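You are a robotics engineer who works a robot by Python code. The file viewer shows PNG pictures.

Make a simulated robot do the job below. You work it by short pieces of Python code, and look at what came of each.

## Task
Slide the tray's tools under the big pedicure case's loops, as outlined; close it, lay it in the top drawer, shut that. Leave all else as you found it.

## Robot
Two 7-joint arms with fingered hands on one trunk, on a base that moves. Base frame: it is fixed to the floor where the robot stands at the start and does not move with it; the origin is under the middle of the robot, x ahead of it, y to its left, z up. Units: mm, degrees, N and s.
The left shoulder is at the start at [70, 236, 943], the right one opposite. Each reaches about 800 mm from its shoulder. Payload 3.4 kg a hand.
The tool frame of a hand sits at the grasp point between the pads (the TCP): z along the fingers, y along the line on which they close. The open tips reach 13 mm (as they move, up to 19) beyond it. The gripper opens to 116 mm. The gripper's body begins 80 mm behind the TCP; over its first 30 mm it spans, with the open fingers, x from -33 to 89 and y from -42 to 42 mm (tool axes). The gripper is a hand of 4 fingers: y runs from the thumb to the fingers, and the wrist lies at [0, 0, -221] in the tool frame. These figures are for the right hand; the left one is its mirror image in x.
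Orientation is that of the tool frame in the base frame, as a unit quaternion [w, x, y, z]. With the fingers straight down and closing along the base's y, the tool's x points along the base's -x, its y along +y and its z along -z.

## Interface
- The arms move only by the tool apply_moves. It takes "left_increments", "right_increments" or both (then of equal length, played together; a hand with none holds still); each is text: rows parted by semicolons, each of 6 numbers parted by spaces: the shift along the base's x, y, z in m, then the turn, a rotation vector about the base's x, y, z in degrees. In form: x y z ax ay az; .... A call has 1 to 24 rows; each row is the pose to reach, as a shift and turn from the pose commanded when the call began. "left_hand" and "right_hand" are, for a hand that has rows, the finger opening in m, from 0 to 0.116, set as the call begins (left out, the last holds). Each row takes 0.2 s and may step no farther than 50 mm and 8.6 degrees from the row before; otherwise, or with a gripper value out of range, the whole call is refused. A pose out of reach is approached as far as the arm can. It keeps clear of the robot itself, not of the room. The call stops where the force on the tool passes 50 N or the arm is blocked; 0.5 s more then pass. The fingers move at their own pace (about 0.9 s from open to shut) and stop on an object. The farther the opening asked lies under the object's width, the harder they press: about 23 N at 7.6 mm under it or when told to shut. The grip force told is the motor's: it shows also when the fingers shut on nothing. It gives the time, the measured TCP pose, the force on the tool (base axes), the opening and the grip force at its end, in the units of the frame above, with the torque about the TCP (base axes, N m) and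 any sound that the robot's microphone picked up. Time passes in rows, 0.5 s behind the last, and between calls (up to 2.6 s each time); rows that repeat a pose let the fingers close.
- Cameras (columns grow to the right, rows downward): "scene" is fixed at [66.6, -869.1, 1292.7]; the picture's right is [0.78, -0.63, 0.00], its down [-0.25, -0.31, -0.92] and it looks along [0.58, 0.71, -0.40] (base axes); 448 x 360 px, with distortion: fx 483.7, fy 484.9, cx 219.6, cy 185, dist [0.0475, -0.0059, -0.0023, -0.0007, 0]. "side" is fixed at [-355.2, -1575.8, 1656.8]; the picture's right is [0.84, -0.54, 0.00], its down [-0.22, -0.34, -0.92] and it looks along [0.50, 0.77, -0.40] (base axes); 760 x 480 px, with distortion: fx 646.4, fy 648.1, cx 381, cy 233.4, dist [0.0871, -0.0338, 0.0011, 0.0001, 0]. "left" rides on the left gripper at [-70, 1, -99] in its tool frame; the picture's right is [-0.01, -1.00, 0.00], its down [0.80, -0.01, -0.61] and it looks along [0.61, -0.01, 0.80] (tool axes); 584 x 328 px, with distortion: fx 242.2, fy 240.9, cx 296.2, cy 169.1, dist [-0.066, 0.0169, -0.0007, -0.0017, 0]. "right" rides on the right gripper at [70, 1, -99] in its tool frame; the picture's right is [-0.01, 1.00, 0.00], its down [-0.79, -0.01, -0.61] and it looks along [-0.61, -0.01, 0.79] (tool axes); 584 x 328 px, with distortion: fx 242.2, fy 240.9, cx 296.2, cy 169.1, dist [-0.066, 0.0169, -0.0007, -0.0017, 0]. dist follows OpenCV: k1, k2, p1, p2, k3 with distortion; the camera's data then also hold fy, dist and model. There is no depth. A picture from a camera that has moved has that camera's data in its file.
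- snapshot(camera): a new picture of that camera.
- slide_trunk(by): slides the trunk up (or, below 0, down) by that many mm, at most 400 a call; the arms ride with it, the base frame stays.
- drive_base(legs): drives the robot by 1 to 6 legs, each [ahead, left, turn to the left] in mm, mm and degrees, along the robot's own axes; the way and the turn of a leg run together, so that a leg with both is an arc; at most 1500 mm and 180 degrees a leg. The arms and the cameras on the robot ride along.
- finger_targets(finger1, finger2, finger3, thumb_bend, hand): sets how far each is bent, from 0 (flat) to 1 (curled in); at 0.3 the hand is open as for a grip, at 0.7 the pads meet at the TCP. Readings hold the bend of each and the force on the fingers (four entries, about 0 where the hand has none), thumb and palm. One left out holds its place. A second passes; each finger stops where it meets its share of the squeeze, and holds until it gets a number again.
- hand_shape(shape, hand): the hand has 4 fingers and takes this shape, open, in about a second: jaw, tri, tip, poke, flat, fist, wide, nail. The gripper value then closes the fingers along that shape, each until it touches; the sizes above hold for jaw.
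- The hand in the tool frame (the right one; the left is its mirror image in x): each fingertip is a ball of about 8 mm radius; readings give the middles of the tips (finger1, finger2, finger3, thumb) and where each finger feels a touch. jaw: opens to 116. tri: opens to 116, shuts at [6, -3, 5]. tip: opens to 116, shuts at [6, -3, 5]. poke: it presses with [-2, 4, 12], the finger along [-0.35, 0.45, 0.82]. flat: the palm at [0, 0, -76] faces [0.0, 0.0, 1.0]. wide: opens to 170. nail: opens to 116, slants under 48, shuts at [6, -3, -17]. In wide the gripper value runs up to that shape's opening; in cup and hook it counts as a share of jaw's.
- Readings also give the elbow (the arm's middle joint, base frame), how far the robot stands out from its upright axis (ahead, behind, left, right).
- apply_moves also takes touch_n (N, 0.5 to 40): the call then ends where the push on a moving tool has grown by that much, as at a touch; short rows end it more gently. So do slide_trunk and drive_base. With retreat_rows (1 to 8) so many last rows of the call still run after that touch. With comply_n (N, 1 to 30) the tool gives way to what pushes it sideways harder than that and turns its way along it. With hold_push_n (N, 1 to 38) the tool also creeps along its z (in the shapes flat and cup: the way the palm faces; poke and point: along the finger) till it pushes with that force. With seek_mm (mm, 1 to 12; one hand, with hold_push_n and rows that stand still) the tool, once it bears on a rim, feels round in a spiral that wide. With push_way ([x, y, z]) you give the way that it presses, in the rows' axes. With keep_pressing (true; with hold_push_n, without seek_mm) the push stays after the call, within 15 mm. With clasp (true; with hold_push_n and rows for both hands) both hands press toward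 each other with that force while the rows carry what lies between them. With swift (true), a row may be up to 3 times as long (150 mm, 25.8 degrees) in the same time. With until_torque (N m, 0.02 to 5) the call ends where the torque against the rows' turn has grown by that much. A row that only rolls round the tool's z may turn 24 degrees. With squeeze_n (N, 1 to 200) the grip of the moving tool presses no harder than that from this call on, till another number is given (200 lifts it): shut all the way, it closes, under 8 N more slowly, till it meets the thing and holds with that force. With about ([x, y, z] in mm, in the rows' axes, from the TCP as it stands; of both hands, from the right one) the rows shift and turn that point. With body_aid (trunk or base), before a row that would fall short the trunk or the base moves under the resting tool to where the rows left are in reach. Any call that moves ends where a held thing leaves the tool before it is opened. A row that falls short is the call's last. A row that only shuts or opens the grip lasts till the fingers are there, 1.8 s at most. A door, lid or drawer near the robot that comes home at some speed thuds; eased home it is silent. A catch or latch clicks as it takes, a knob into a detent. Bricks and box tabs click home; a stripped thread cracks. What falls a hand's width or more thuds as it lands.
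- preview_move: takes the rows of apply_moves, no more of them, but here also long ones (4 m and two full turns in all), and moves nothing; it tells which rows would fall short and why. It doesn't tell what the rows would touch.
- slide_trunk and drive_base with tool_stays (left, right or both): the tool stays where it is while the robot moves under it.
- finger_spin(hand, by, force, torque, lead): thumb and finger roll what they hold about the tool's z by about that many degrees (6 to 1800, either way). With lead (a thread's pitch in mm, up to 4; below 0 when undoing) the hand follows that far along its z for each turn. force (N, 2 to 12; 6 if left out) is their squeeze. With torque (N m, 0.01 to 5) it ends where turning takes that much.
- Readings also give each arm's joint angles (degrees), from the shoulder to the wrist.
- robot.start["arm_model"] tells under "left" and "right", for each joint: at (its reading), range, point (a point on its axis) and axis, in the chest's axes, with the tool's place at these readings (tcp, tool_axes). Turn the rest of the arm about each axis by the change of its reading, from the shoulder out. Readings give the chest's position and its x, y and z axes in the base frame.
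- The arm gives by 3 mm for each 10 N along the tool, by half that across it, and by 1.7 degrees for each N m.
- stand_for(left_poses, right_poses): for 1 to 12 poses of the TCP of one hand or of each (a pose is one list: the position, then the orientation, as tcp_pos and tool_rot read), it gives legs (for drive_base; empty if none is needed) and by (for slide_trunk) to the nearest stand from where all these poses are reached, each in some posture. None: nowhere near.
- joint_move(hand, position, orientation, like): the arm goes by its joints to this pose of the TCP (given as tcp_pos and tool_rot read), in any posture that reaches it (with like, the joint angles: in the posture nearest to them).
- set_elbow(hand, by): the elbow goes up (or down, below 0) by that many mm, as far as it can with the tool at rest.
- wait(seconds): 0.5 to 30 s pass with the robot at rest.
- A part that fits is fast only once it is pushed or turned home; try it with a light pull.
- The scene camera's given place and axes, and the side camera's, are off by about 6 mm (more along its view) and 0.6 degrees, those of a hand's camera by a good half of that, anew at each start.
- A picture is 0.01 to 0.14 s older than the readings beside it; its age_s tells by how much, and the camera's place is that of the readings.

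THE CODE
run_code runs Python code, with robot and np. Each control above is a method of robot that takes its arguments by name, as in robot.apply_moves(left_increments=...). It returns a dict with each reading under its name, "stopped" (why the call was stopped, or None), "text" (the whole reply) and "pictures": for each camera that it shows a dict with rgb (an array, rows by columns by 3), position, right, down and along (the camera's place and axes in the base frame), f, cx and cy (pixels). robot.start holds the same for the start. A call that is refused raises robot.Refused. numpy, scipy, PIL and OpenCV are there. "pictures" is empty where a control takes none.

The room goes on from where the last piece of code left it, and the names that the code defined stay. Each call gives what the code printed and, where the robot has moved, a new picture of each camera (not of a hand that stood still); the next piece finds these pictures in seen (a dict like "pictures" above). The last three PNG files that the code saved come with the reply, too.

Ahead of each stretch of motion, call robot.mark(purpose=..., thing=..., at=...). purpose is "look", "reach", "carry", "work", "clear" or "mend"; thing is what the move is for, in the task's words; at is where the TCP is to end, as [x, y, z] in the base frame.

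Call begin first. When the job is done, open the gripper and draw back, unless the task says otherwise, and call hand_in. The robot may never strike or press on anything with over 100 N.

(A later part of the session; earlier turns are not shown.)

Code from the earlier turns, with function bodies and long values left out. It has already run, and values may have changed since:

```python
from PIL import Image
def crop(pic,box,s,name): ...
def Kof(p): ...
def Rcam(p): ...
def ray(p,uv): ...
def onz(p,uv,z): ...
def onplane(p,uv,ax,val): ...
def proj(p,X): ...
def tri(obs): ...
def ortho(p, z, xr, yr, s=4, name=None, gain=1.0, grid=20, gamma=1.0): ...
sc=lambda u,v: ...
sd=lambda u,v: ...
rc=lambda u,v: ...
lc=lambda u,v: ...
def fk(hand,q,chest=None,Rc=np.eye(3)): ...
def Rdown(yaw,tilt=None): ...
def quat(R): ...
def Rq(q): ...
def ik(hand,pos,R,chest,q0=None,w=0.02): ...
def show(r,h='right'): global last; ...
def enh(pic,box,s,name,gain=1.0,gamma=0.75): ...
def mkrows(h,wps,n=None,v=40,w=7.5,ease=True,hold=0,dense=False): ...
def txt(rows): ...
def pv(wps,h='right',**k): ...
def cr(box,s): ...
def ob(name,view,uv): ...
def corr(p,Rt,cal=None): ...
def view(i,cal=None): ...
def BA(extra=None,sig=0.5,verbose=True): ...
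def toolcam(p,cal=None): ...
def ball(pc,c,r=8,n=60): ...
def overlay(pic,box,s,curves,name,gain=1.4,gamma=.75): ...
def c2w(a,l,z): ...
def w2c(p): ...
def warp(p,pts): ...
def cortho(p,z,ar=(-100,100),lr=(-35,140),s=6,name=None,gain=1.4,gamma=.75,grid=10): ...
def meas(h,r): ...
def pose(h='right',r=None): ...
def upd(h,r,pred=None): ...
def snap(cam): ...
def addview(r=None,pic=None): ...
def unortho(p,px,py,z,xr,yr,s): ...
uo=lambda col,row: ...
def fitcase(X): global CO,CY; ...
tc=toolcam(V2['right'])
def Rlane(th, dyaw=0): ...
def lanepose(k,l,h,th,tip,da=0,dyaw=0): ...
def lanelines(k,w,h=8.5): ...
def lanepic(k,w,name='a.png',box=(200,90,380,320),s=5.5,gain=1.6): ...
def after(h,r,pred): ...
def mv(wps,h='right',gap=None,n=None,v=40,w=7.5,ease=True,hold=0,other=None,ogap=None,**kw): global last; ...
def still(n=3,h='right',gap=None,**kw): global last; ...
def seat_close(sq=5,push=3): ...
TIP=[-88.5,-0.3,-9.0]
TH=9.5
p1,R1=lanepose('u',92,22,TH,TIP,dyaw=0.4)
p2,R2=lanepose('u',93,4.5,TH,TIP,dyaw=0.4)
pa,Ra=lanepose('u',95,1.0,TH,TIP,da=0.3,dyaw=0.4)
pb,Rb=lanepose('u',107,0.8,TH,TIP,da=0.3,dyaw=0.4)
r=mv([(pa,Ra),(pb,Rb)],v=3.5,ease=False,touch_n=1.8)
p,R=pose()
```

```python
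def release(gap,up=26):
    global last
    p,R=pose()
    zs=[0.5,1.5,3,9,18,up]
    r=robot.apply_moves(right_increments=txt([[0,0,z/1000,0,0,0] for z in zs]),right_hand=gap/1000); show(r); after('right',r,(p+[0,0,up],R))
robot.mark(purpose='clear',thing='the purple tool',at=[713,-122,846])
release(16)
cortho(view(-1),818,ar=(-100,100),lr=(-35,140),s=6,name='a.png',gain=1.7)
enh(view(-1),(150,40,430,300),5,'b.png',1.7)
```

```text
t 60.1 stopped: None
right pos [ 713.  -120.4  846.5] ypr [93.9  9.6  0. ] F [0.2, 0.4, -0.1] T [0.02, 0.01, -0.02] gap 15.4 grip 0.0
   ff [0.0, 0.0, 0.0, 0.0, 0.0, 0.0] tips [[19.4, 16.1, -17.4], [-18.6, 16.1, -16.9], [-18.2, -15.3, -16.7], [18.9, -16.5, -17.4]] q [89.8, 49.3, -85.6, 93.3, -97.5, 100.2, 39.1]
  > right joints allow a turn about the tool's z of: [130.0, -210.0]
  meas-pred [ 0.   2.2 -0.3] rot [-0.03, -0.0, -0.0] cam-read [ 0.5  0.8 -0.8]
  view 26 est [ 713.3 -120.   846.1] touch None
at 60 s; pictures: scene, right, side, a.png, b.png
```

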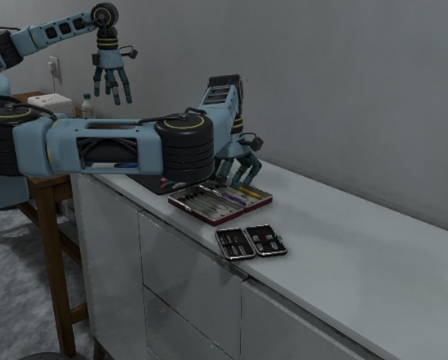

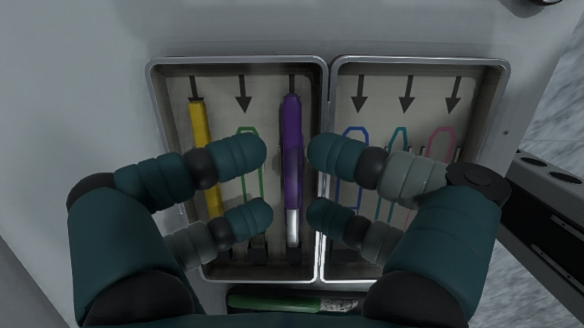

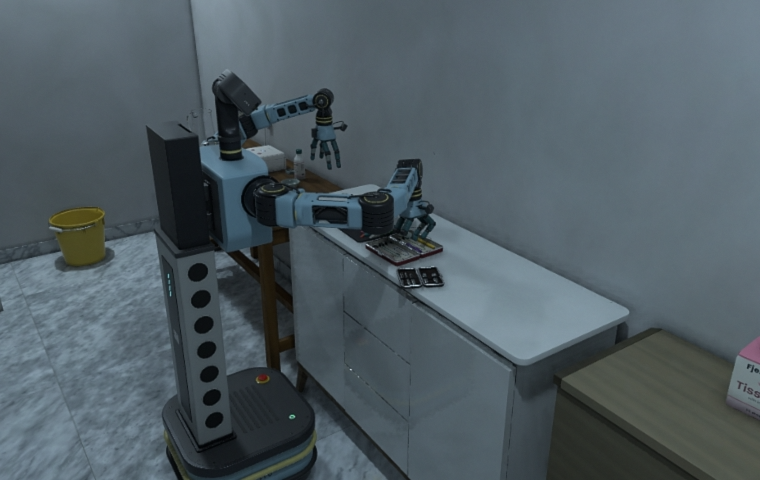

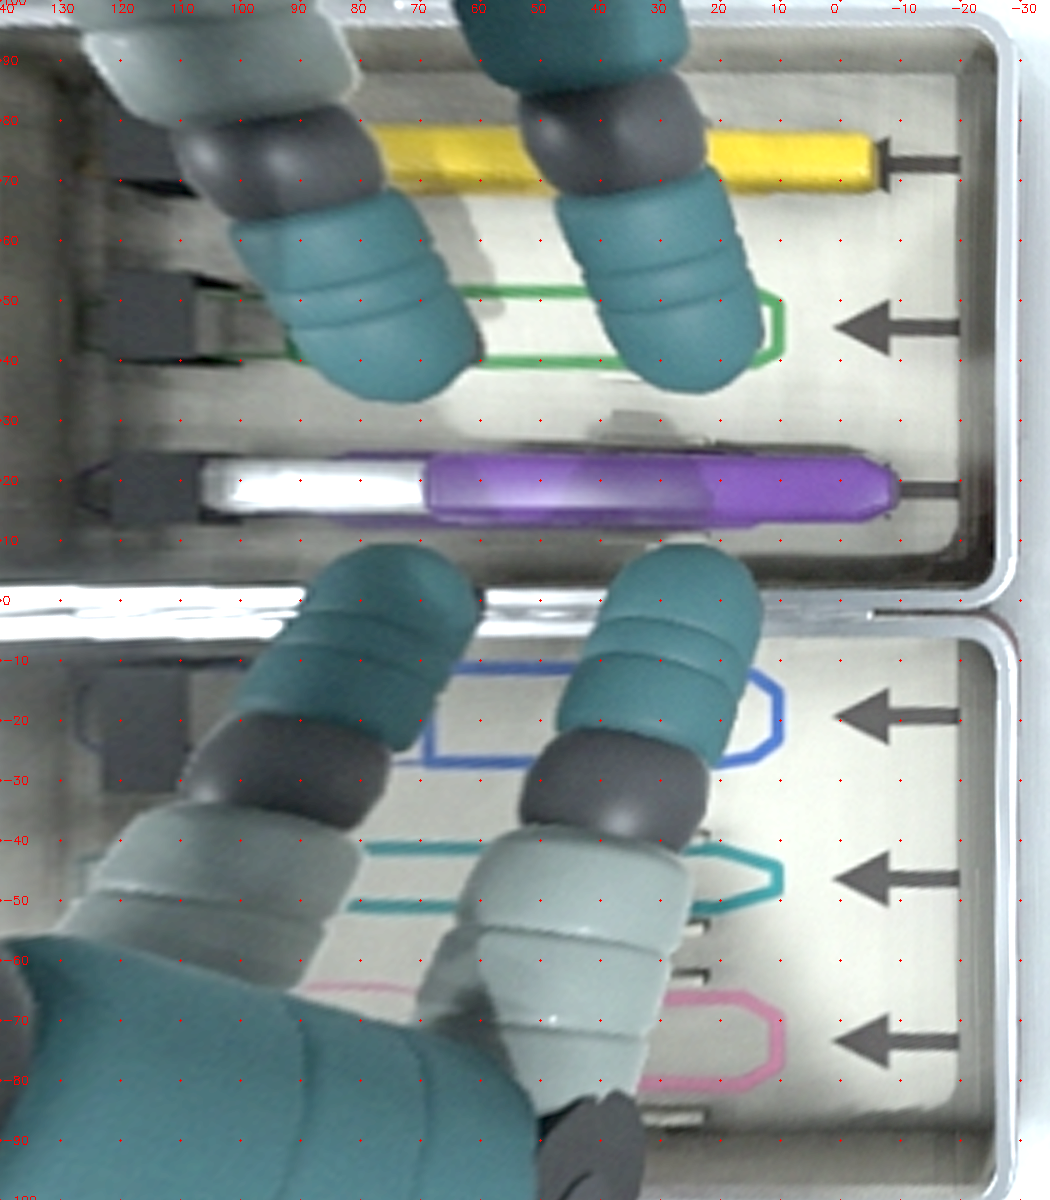

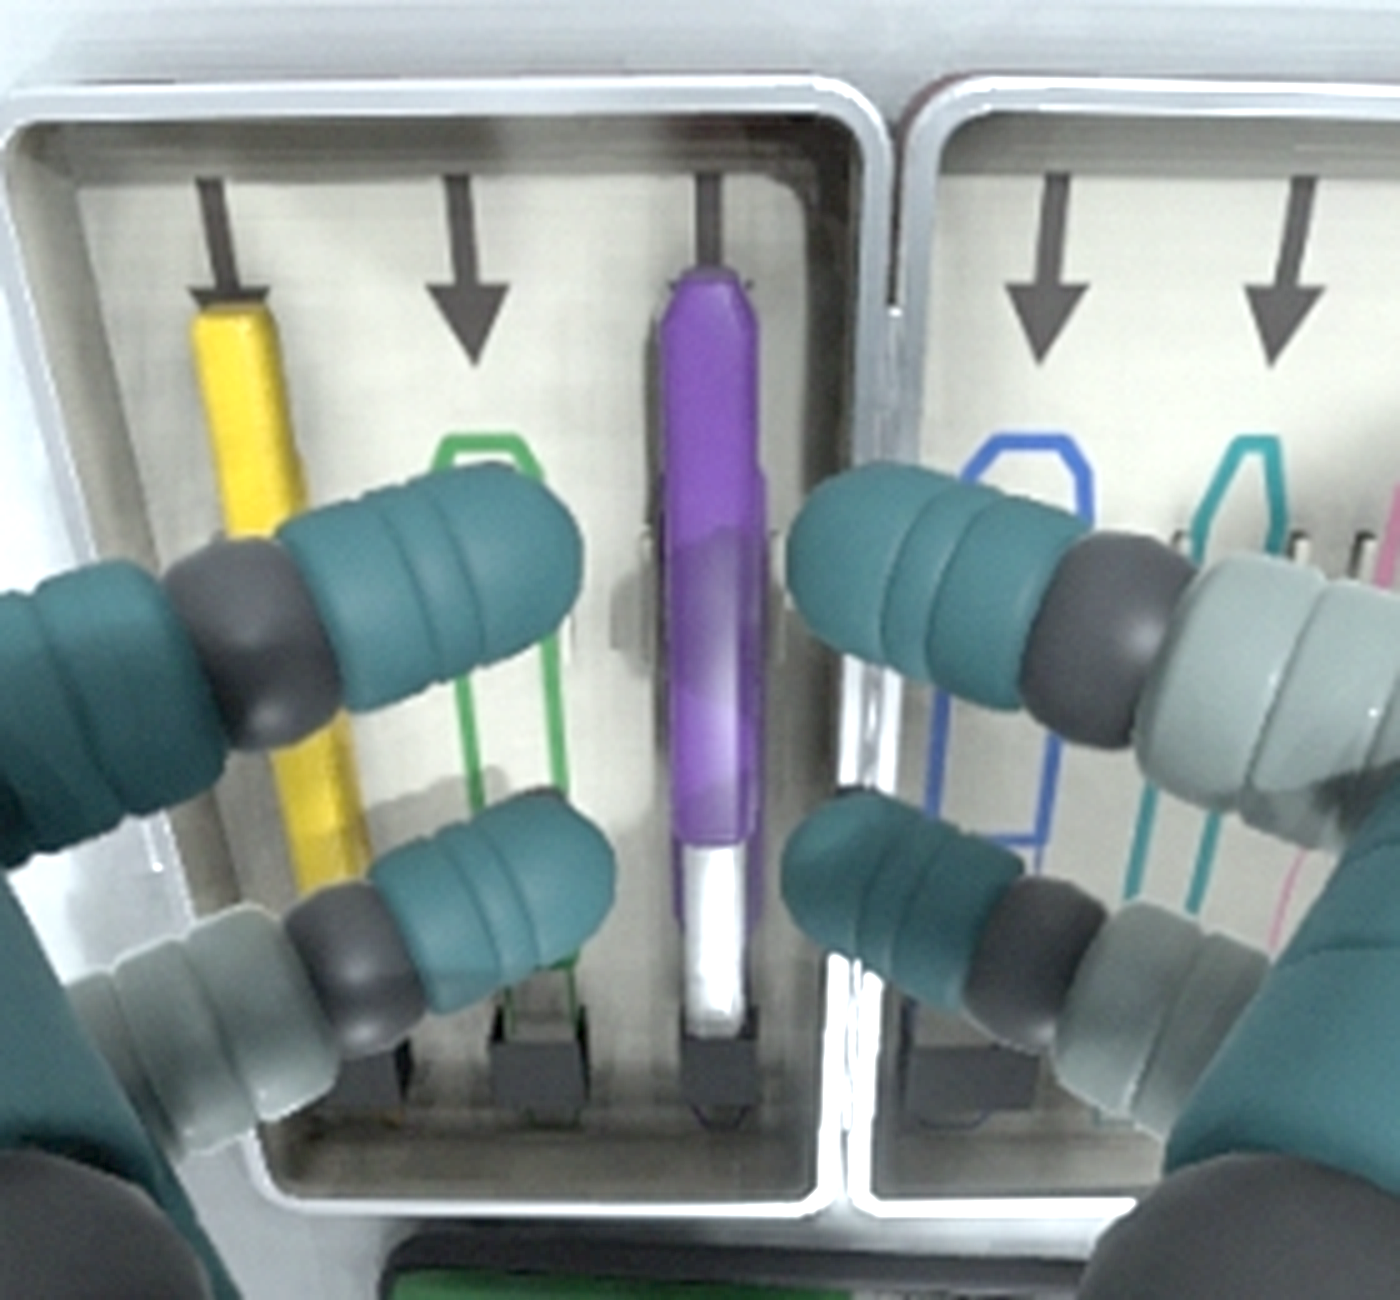

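```python
ims=[ortho(view(i),821,(590,790),(0,250),3.2,None,gain=2.0,gamma=.7,grid=10) for i in (3,12,19,1)]
Image.fromarray(np.vstack([np.hstack(ims[:2]),np.hstack(ims[2:])])).save('a.png')
path=[((680,60,856),Rdown(40)),((631.5,215.8,835),Rdown(-11.5)),((631.5,215.8,809),Rdown(-11.5))]
pv(path,n=20)
```

```text
every row is in reach
right fingertips at the last pose, as now bent (base frame): [[616.0, 234.0, 826.0], [653.0, 227.0, 826.0], [646.0, 195.0, 826.0], [609.0, 203.0, 826.0]]
at 60 s; pictures: scene, side, a.png
```

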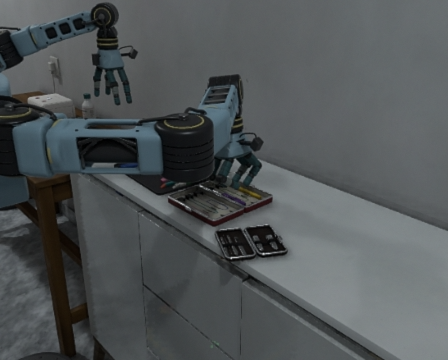

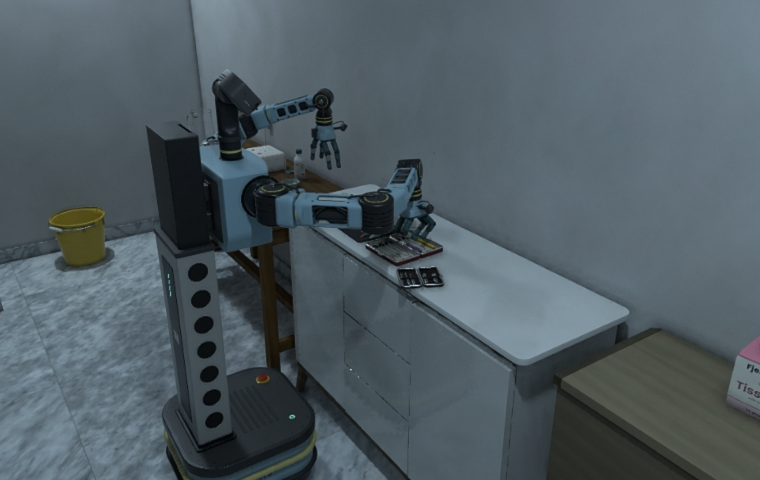

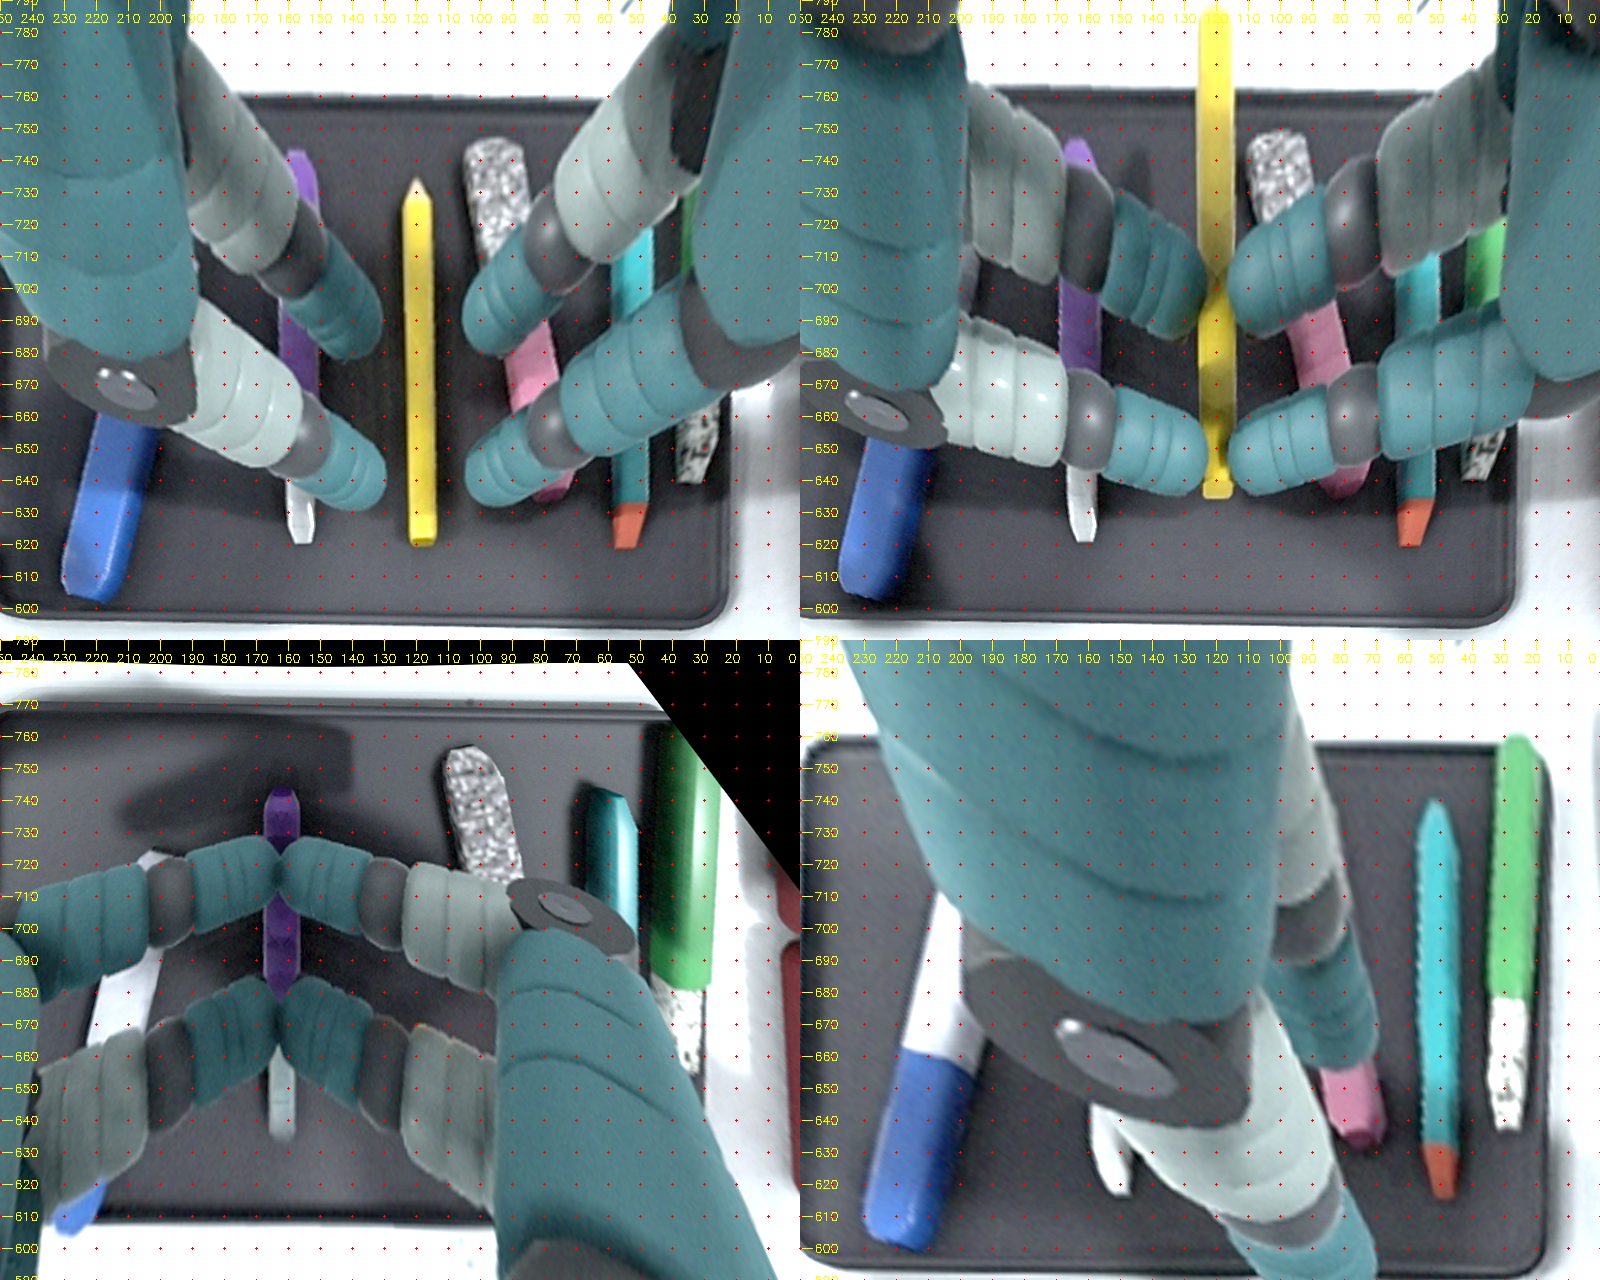

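```python
robot.mark(purpose='reach',thing='the blue tool on the tray',at=[633,222,805])
path=[((680,60,852),Rdown(40)),((633.3,221.7,832),Rdown(-12.2)),((633.3,221.7,810),Rdown(-12.2))]
r=mv(path,n=20,gap=27)
enh(view(-1),(140,60,440,300),5,'a.png',1.8)
```

```text
t 65.4 stopped: None
right pos [631.8 221.4 810.3] ypr [-12.1   0.    0.1] F [0.5, -1.0, 0.7] T [0.0, -0.04, 0.0] gap 27.2 grip 0.0
   ff [0.0, 0.0, 0.0, 0.0, 0.0, 0.0] tips [[18.7, 22.0, -17.2], [-19.1, 21.3, -16.6], [-18.8, -21.6, -16.6], [19.4, -22.3, -16.8]] q [61.2, -4.0, -59.5, 82.8, -126.2, 114.0, 172.8]
  > right joints allow a turn about the tool's z of: [0.0, -350.0]
  meas-pred [-0.3 -0.1 -0.1] rot [0.11, -0.01, 0.14] cam-read [ 2.5  0.5 -0.7]
  view 27 est [633.1 221.7 810. ] touch None
at 65 s; pictures: scene, right, side, a.png
```

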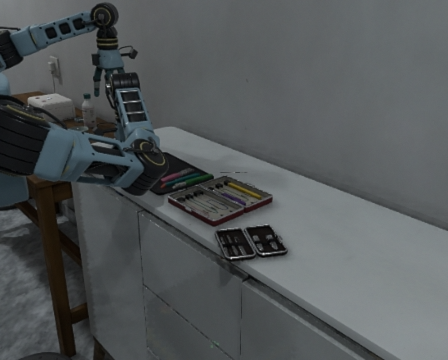

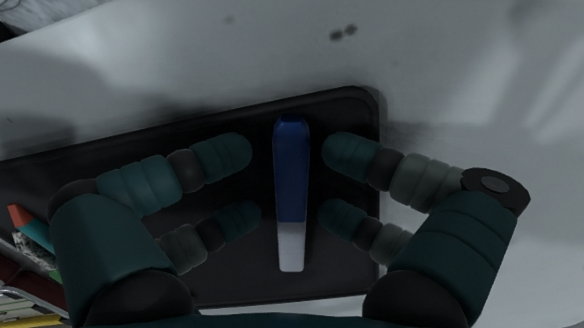

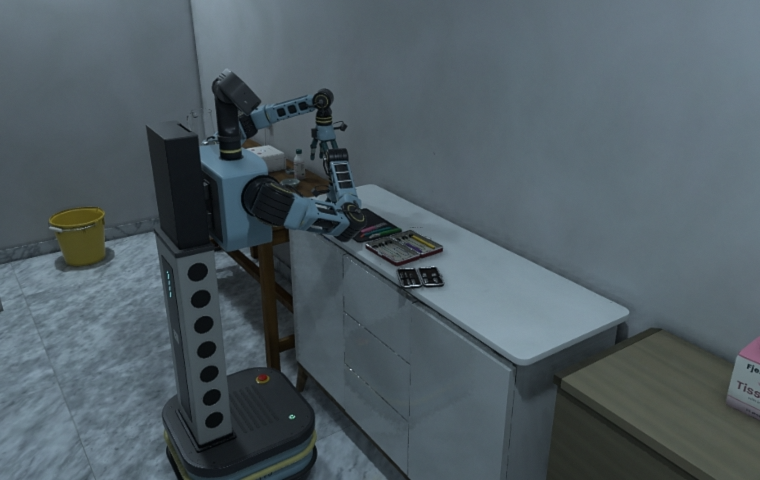

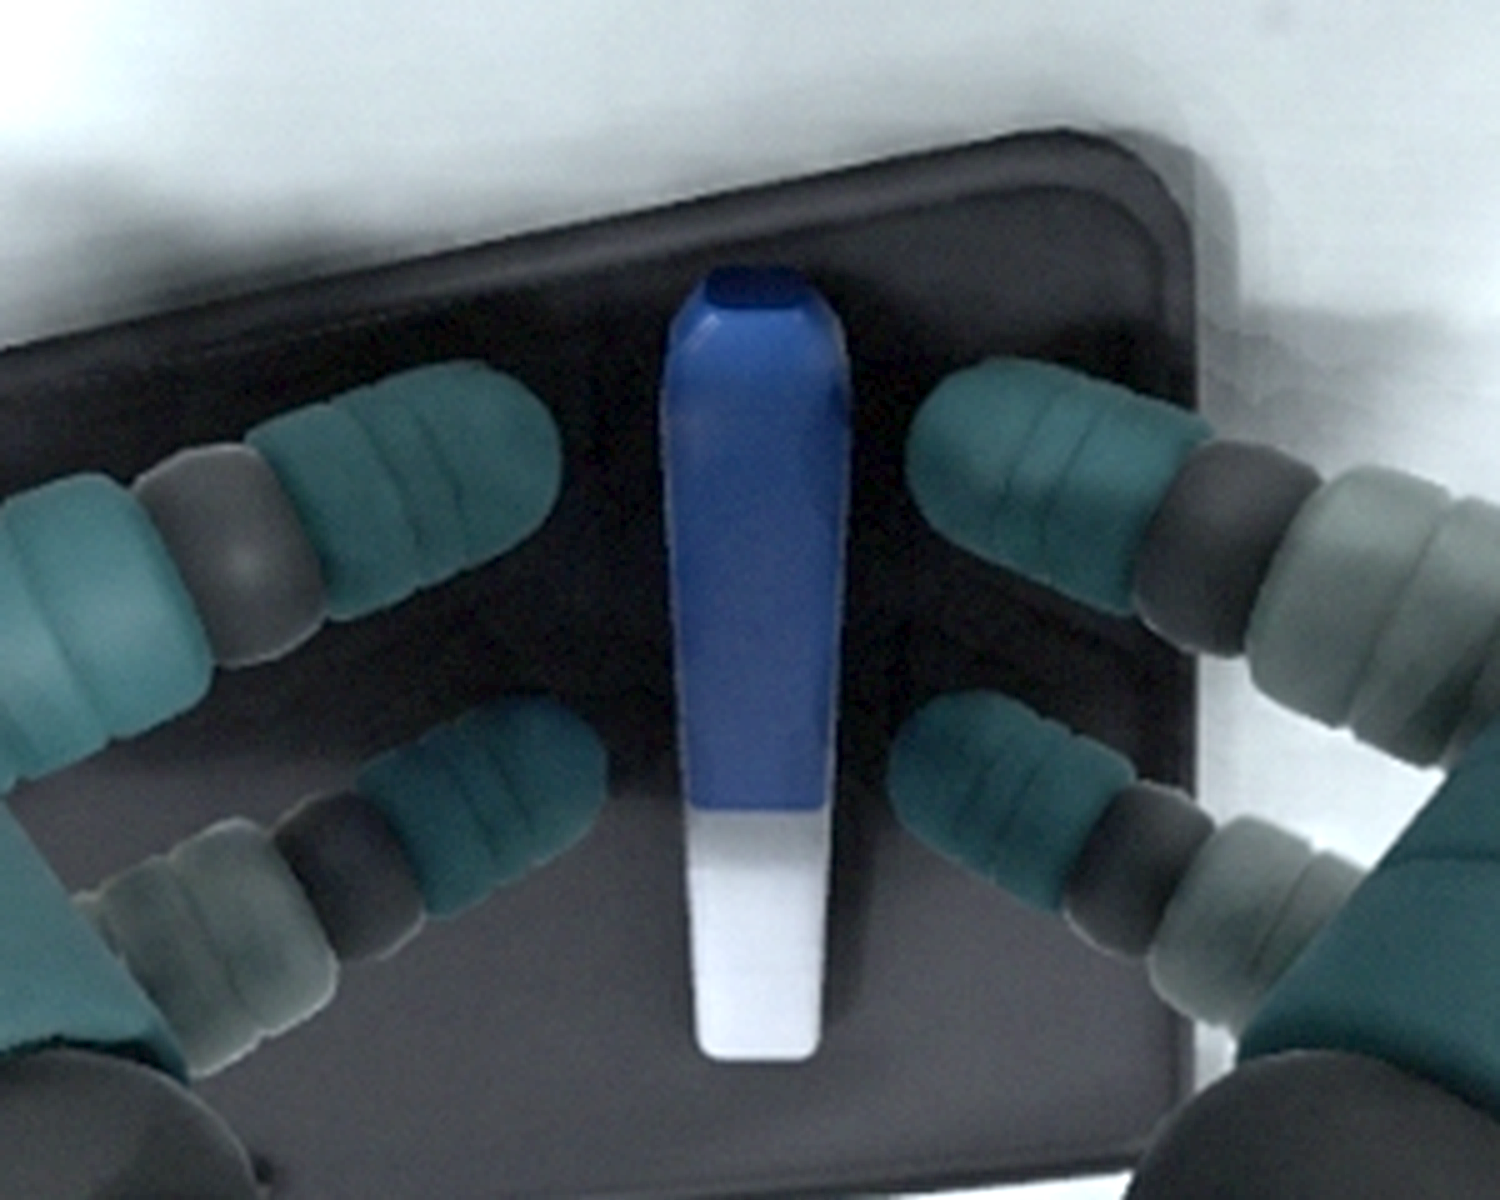

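```python
print(last['right_elbow'])
p,R=pose()
r=mv([(np.r_[(p+R@[0,1.5,0])[:2],805.8],None)],n=2,ease=False)
r=still(3,hold_push_n=6)
r=still(3,gap=0,squeeze_n=12,hold_push_n=6); print(last['right_elbow'])
enh(view(-1),(230,100,350,290),7,'b.png',2.2)
```

```text
[515.5, -40.2, 925.9]
t 66.1 stopped: None
right pos [634.4 222.  806.2] ypr [-12.1   0.    0.1] F [-0.6, 1.0, 0.6] T [0.02, -0.01, -0.03] gap 27.2 grip 0.0
   ff [0.1, 0.0, 0.0, 0.0, 0.0, 0.0] tips [[18.7, 22.0, -17.2], [-19.1, 21.3, -16.6], [-18.8, -21.6, -16.6], [19.4, -22.3, -16.8]] q [61.0, -4.1, -59.9, 82.2, -126.4, 113.4, 172.5]
  > right joints allow a turn about the tool's z of: [0.0, -350.0]
  meas-pred [ 0.  -1.4  0.6] rot [0.05, -0.0, 0.06] cam-read [-1.8 -0.5  0.4]
  view 28 est [633.5 222.3 806.2] touch None
t 67.1 stopped: None
right pos [633.7 222.8 805.8] ypr [-12.1   0.    0.2] F [1.4, -0.8, 6.2] T [0.05, 0.04, -0.01] gap 27.8 grip 0.1
   ff [1.8, 1.7, 0.7, 0.0, 2.4, 0.0] tips [[18.6, 21.5, -17.7], [-19.3, 22.4, -18.5], [-19.2, -22.8, -17.8], [18.5, -22.4, -17.8]] q [61.0, -4.1, -59.9, 82.1, -126.4, 113.2, 172.4]
  > right joints allow a turn about the tool's z of: [0.0, -350.0]
  meas-pred [ 0.4 -0.3 -0. ] rot [0.13, -0.01, 0.02] cam-read [ 0.4 -1.5  0.7]
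  view 29 est [633.7 222.1 806.1] touch [[19.1, 19.6, -8.3], [-18.8, 20.0, -8.2], [-18.7, -20.2, -7.9], [19.7, -20.3, -7.8]]
  meanF [1.04, -0.84, 4.6]
t 68.4 stopped: None
right pos [633.8 222.1 804.1] ypr [-12.1  -0.1   0.1] F [0.1, 0.0, 4.8] T [0.05, 0.01, -0.04] gap 13.5 grip 11.4
   ff [9.9, 8.4, 9.0, 0.1, 8.9, 0.0] tips [[20.0, 14.5, -18.7], [-18.9, 12.9, -18.8], [-18.4, -14.2, -18.6], [19.0, -12.7, -18.9]] q [60.8, -4.0, -60.1, 82.2, -126.6, 113.0, 172.4]
  > right joints allow a turn about the tool's z of: [0.0, -350.0]
  meas-pred [-0.1 -0.3 -1.8] rot [-0.07, -0.11, 0.01] cam-read [-0.3 -0.4  0.4]
  view 30 est [633.6 221.9 804.3] touch [[19.3, 9.0, -16.3], [-17.5, 8.7, -18.2], [-18.2, -7.6, -17.6], [19.0, -8.7, -18.1]]
  meanF [-0.18, -0.3, 5.34]
[512.0, -40.6, 923.1]
at 68 s; pictures: scene, right, side, b.png
```

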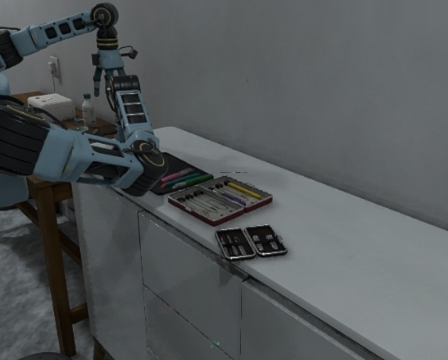

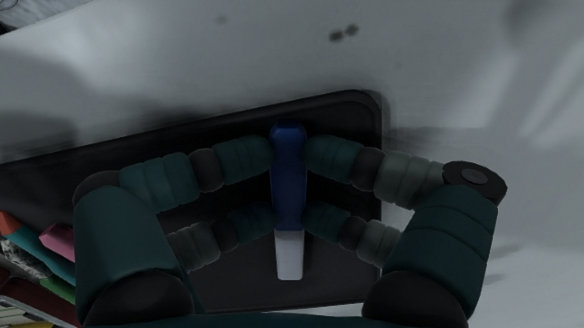

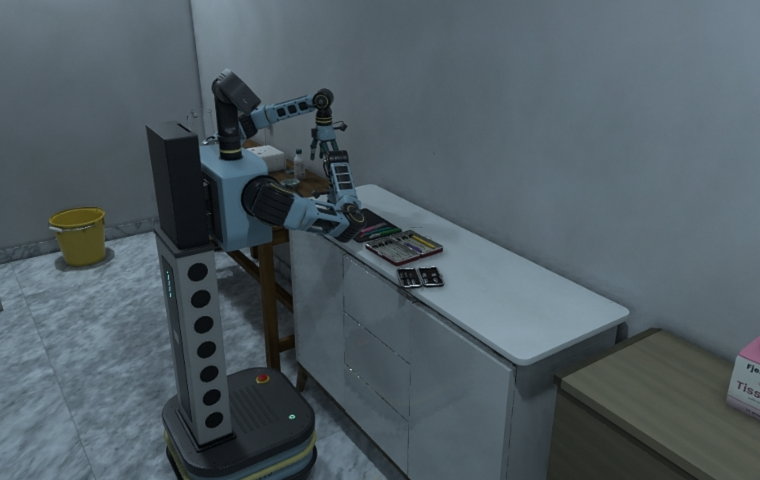

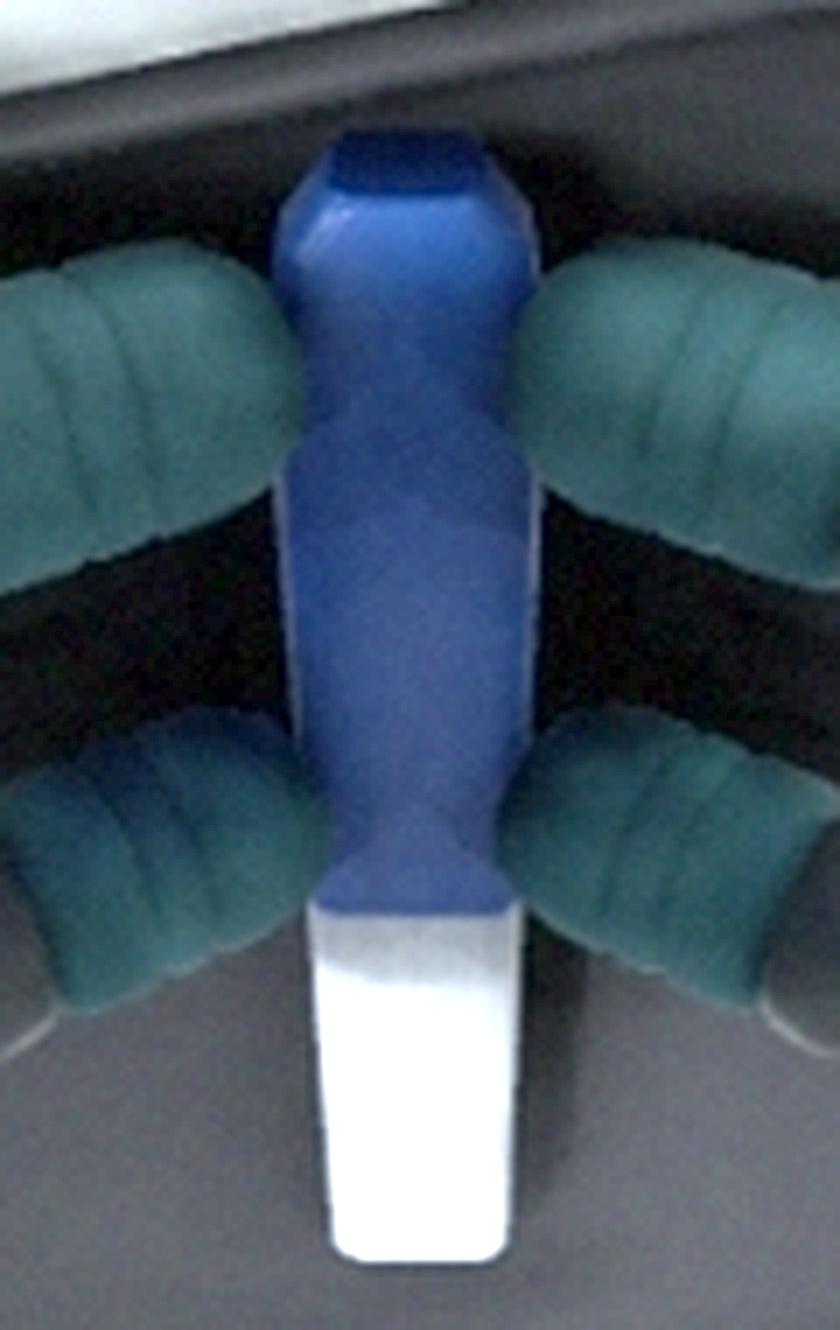

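```python
cb=cr((230,100),7)
print(onplane(tc,cb(408,190),2,-16.5),onplane(tc,cb(415,912),2,-18.5),onplane(tc,cb(421,1258),2,-18))
def lift():
    p,R=pose()
    r=robot.apply_moves(right_increments='0 0 .001 0 0 0;0 0 .003 0 0 0;0 0 .007 0 0 0;0 0 .014 0 0 0'); show(r); after('right',r,(p+[0,0,14],R)); return r
robot.mark(purpose='carry',thing='the blue tool',at=[675,-140,826])
r=lift()
enh(view(-1),(230,100,350,290),7,'c.png',2.2)
TIP=[-88,-0.4,-8.8]; TH=10.5
if r['stopped'] is None and r['right_finger_gap']>11:
    p,R=pose()
    p1,R1=lanepose('b',92,22,TH,TIP,dyaw=0.5); p2,R2=lanepose('b',93,4.5,TH,TIP,dyaw=0.5)
    r=mv([(p+[0,-4,20],R),((655,70,848),Rdown(38)),(p1+[0,8,2],R1),(p2,R2)],n=23); print(last['right_elbow'])
    lanepic('b',9.8,gain=1.3); enh(view(-1),(240,220,340,320),10,'b.png',1.3)
```

```text
[ 30.3   1.4 -16.5] [-27.8  -0.1 -18.5] [-79.2  -1.1 -18. ]
t 69.7 stopped: None
right pos [634.2 221.6 817.2] ypr [-12.1   0.    0.1] F [0.9, 0.7, 0.2] T [0.02, 0.01, 0.0] gap 12.8 grip 11.8
   ff [7.7, 7.4, 7.7, 0.0, 7.5, 0.1] tips [[18.9, 13.1, -17.6], [-18.9, 12.9, -18.8], [-19.0, -12.8, -19.0], [19.0, -12.7, -18.9]] q [62.1, -4.4, -59.1, 82.3, -125.7, 114.5, 172.8]
  > right joints allow a turn about the tool's z of: [0.0, -350.0]
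  meas-pred [ 0.6 -0.3 -0.9] rot [0.01, 0.11, 0.0] cam-read [-0.  -0.   0.5]
  view 31 est [634.  221.7 817.8] touch [[18.4, 8.1, -17.4], [-18.8, 8.6, -16.8], [-20.2, -7.4, -16.8], [19.4, -8.0, -16.7]]
t 70.4 stopped: None
right pos [634.5 221.4 825.7] ypr [-12.1   0.    0.1] F [-0.1, 1.2, 0.4] T [0.02, -0.02, 0.0] gap 12.8 grip 12.6
   ff [7.7, 7.3, 7.6, 0.1, 7.6, 0.1] tips [[18.9, 13.1, -17.6], [-18.9, 12.9, -18.8], [-19.0, -12.8, -19.0], [19.0, -12.7, -18.9]] q [63.0, -4.7, -58.5, 82.1, -125.1, 115.3, 172.8]
  > right hand out of reach, approached as far as the arm can: row 1 (row 1: joint 6, 7 at its end (1 is at the shoulder); short by 10.0 mm and 0.0 degrees)
  > right joints allow a turn about the tool's z of: [0.0, -350.0]
  meas-pred [-40.6 360.3  -0.4] rot [8.06, -9.08, -105.75] cam-read [ 1.6  0.3 -0.4]
  view 32 est [635.3 221.5 825.5] touch [[19.4, 8.3, -15.8], [-18.4, 7.9, -16.1], [-18.4, -7.8, -16.6], [18.9, -7.6, -16.2]]
[517.4, -35.7, 932.8]
at 70 s; pictures: scene, right, side, c.png, a.png, b.png
```

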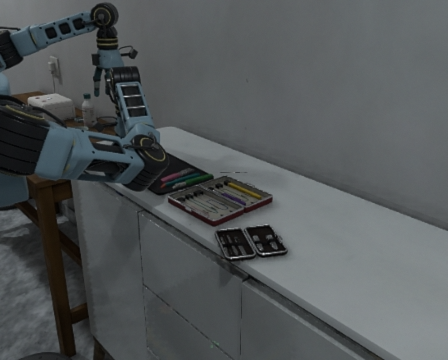

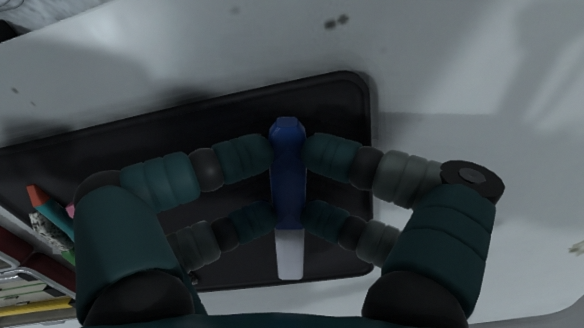

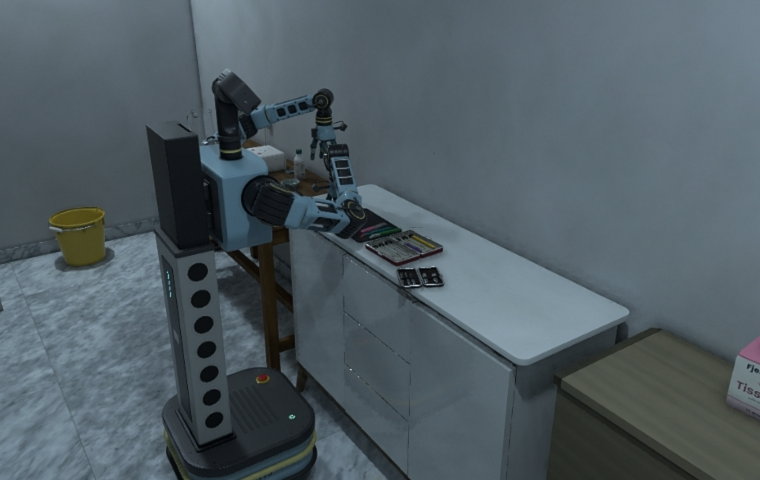

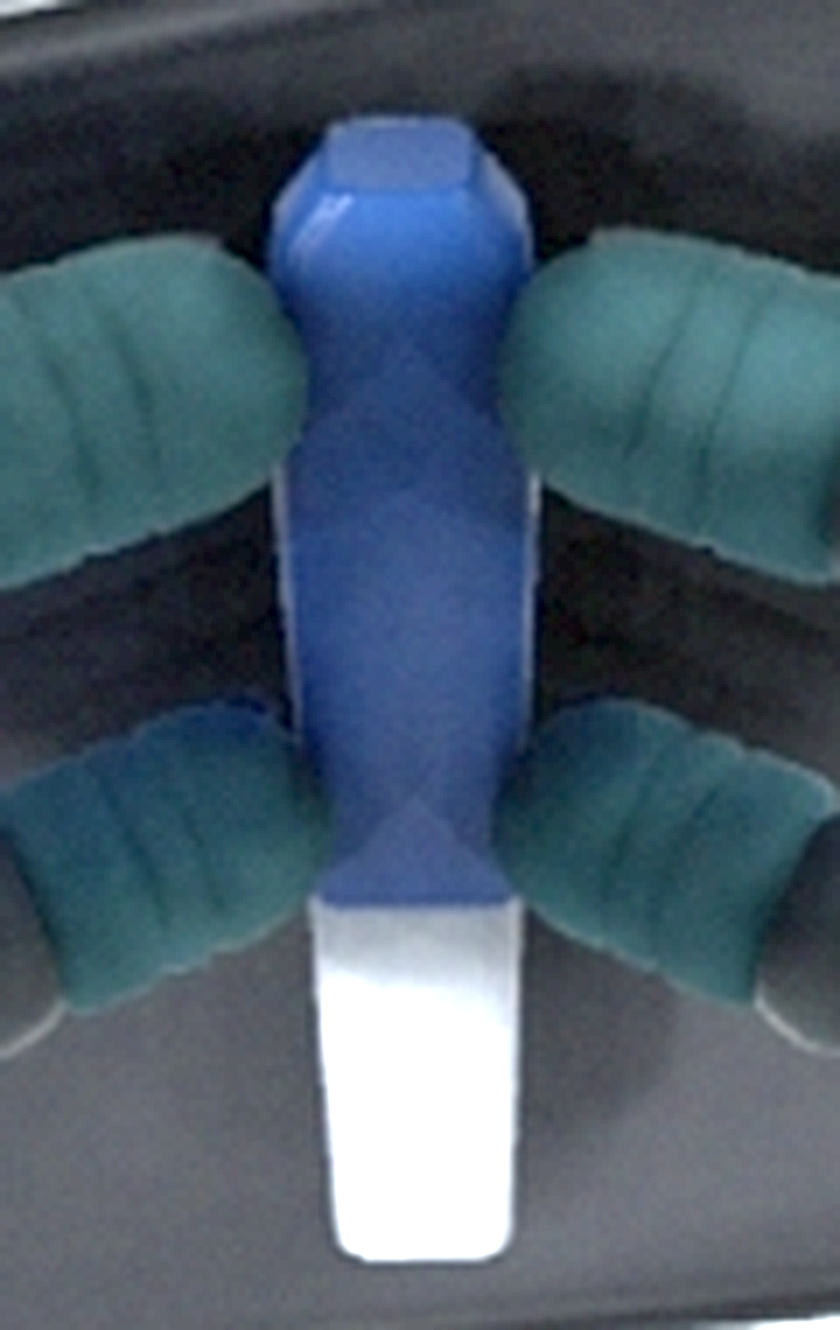

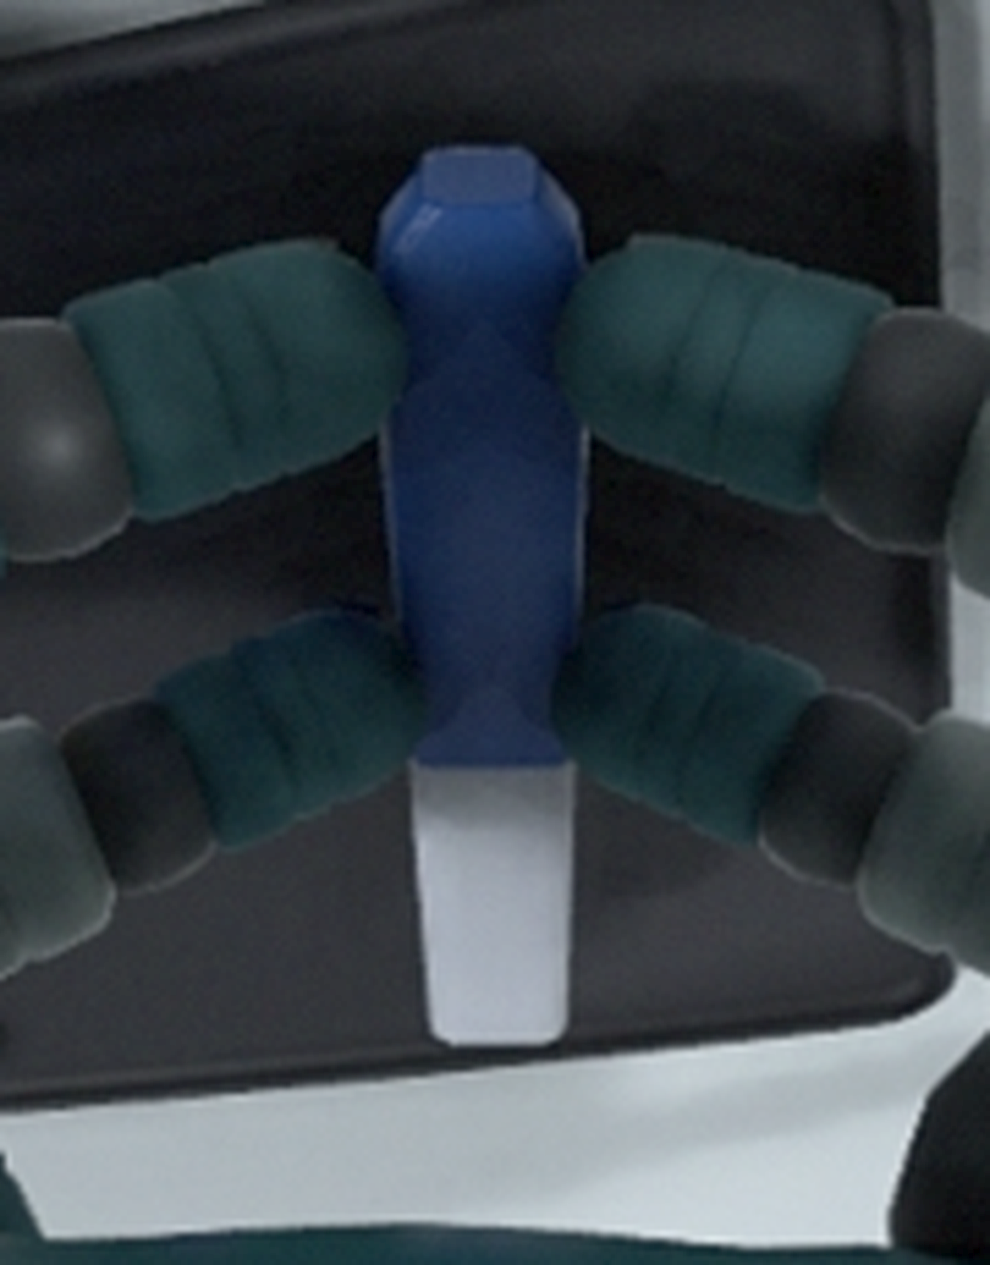

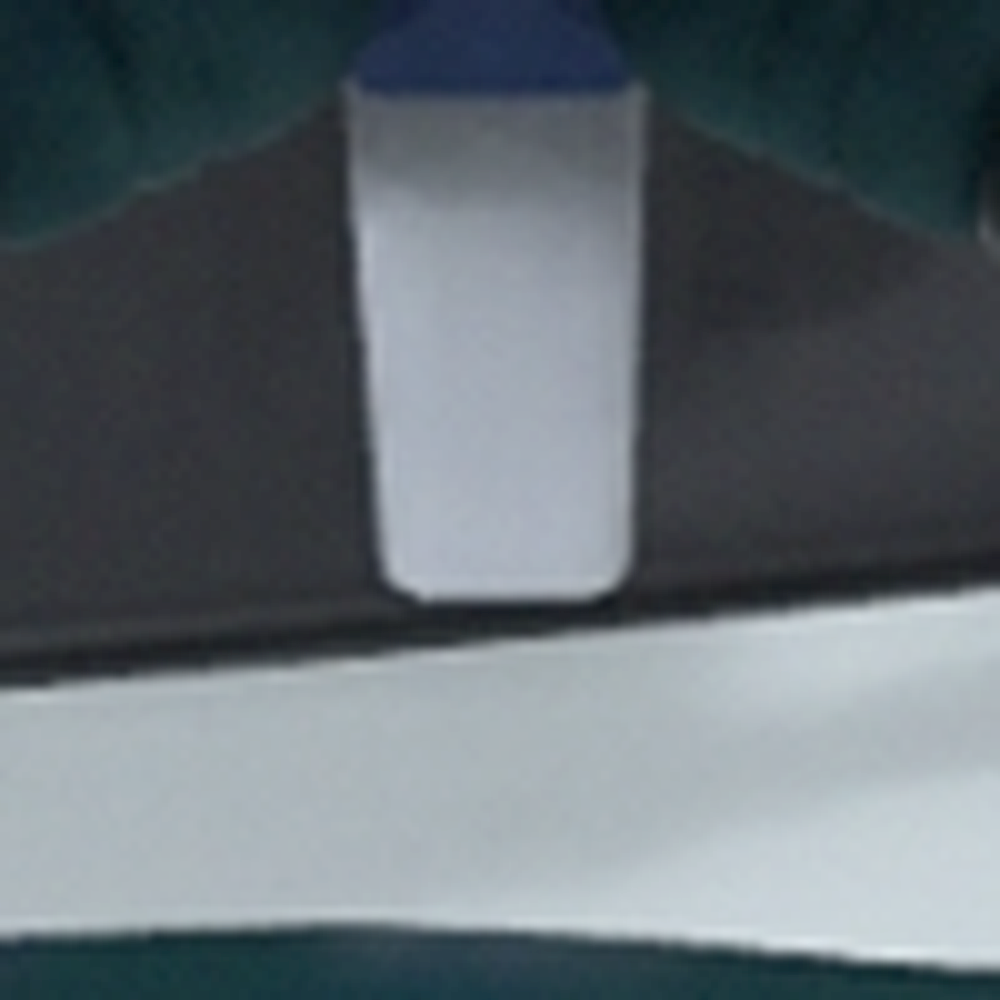

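```python
TIP=[-87.5,-1.2,-8.0]
p1,R1=lanepose('b',92,22,TH,TIP,dyaw=1.2); p2,R2=lanepose('b',93,4.5,TH,TIP,dyaw=1.2)
path=[((642,170,836),Rdown(8)),((655,70,848),Rdown(42)),(p1+[0,8,2],R1),(p2,R2)]
t_=robot.preview_move(right_increments=txt(mkrows('right',path,n=20)))['text']; print(t_)
if 'every row is in reach' in t_:
    r=mv(path,n=20); print(last['right_elbow'])
    lanepic('b',9.8,gain=1.3); enh(view(-1),(240,220,340,320),10,'b.png',1.3)
```

```text
every row is in reach
right fingertips at the last pose, as now bent (base frame): [[664.0, -155.0, 847.0], [661.0, -118.0, 841.0], [687.0, -116.0, 841.0], [690.0, -153.0, 848.0]]
t 72.7 stopped: stopped in row 10 (right hand): the held thing left the tool; the commanded pose is now the measured one
right pos [651.3  95.5 845.7] ypr [34.1 -0.  -0.3] F [0.7, -0.3, -0.2] T [-0.05, -0.01, 0.01] gap 0.0 grip 4.4
   ff [0.0, 0.0, 0.0, 0.0, 0.1, 0.1] tips [[19.2, 8.6, -17.4], [-19.0, 7.4, -17.0], [-19.0, -7.3, -16.7], [19.4, -6.7, -16.5]] q [83.6, 26.2, -77.8, 99.0, -94.7, 100.2, 127.6]
  > right joints allow a turn about the tool's z of: [40.0, -300.0]
  > stopped in row 10 (right hand): the held thing left the tool; the commanded pose is now the measured one
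  meas-pred [-24.2 233.8  19.6] rot [9.85, -5.01, -60.43] cam-read [1.2 0.5 1.1]
  view 33 est [651.9  95.7 846.2] touch None
[525.3, -181.1, 1015.8]
at 73 s; pictures: scene, right, side, a.png, b.png
```

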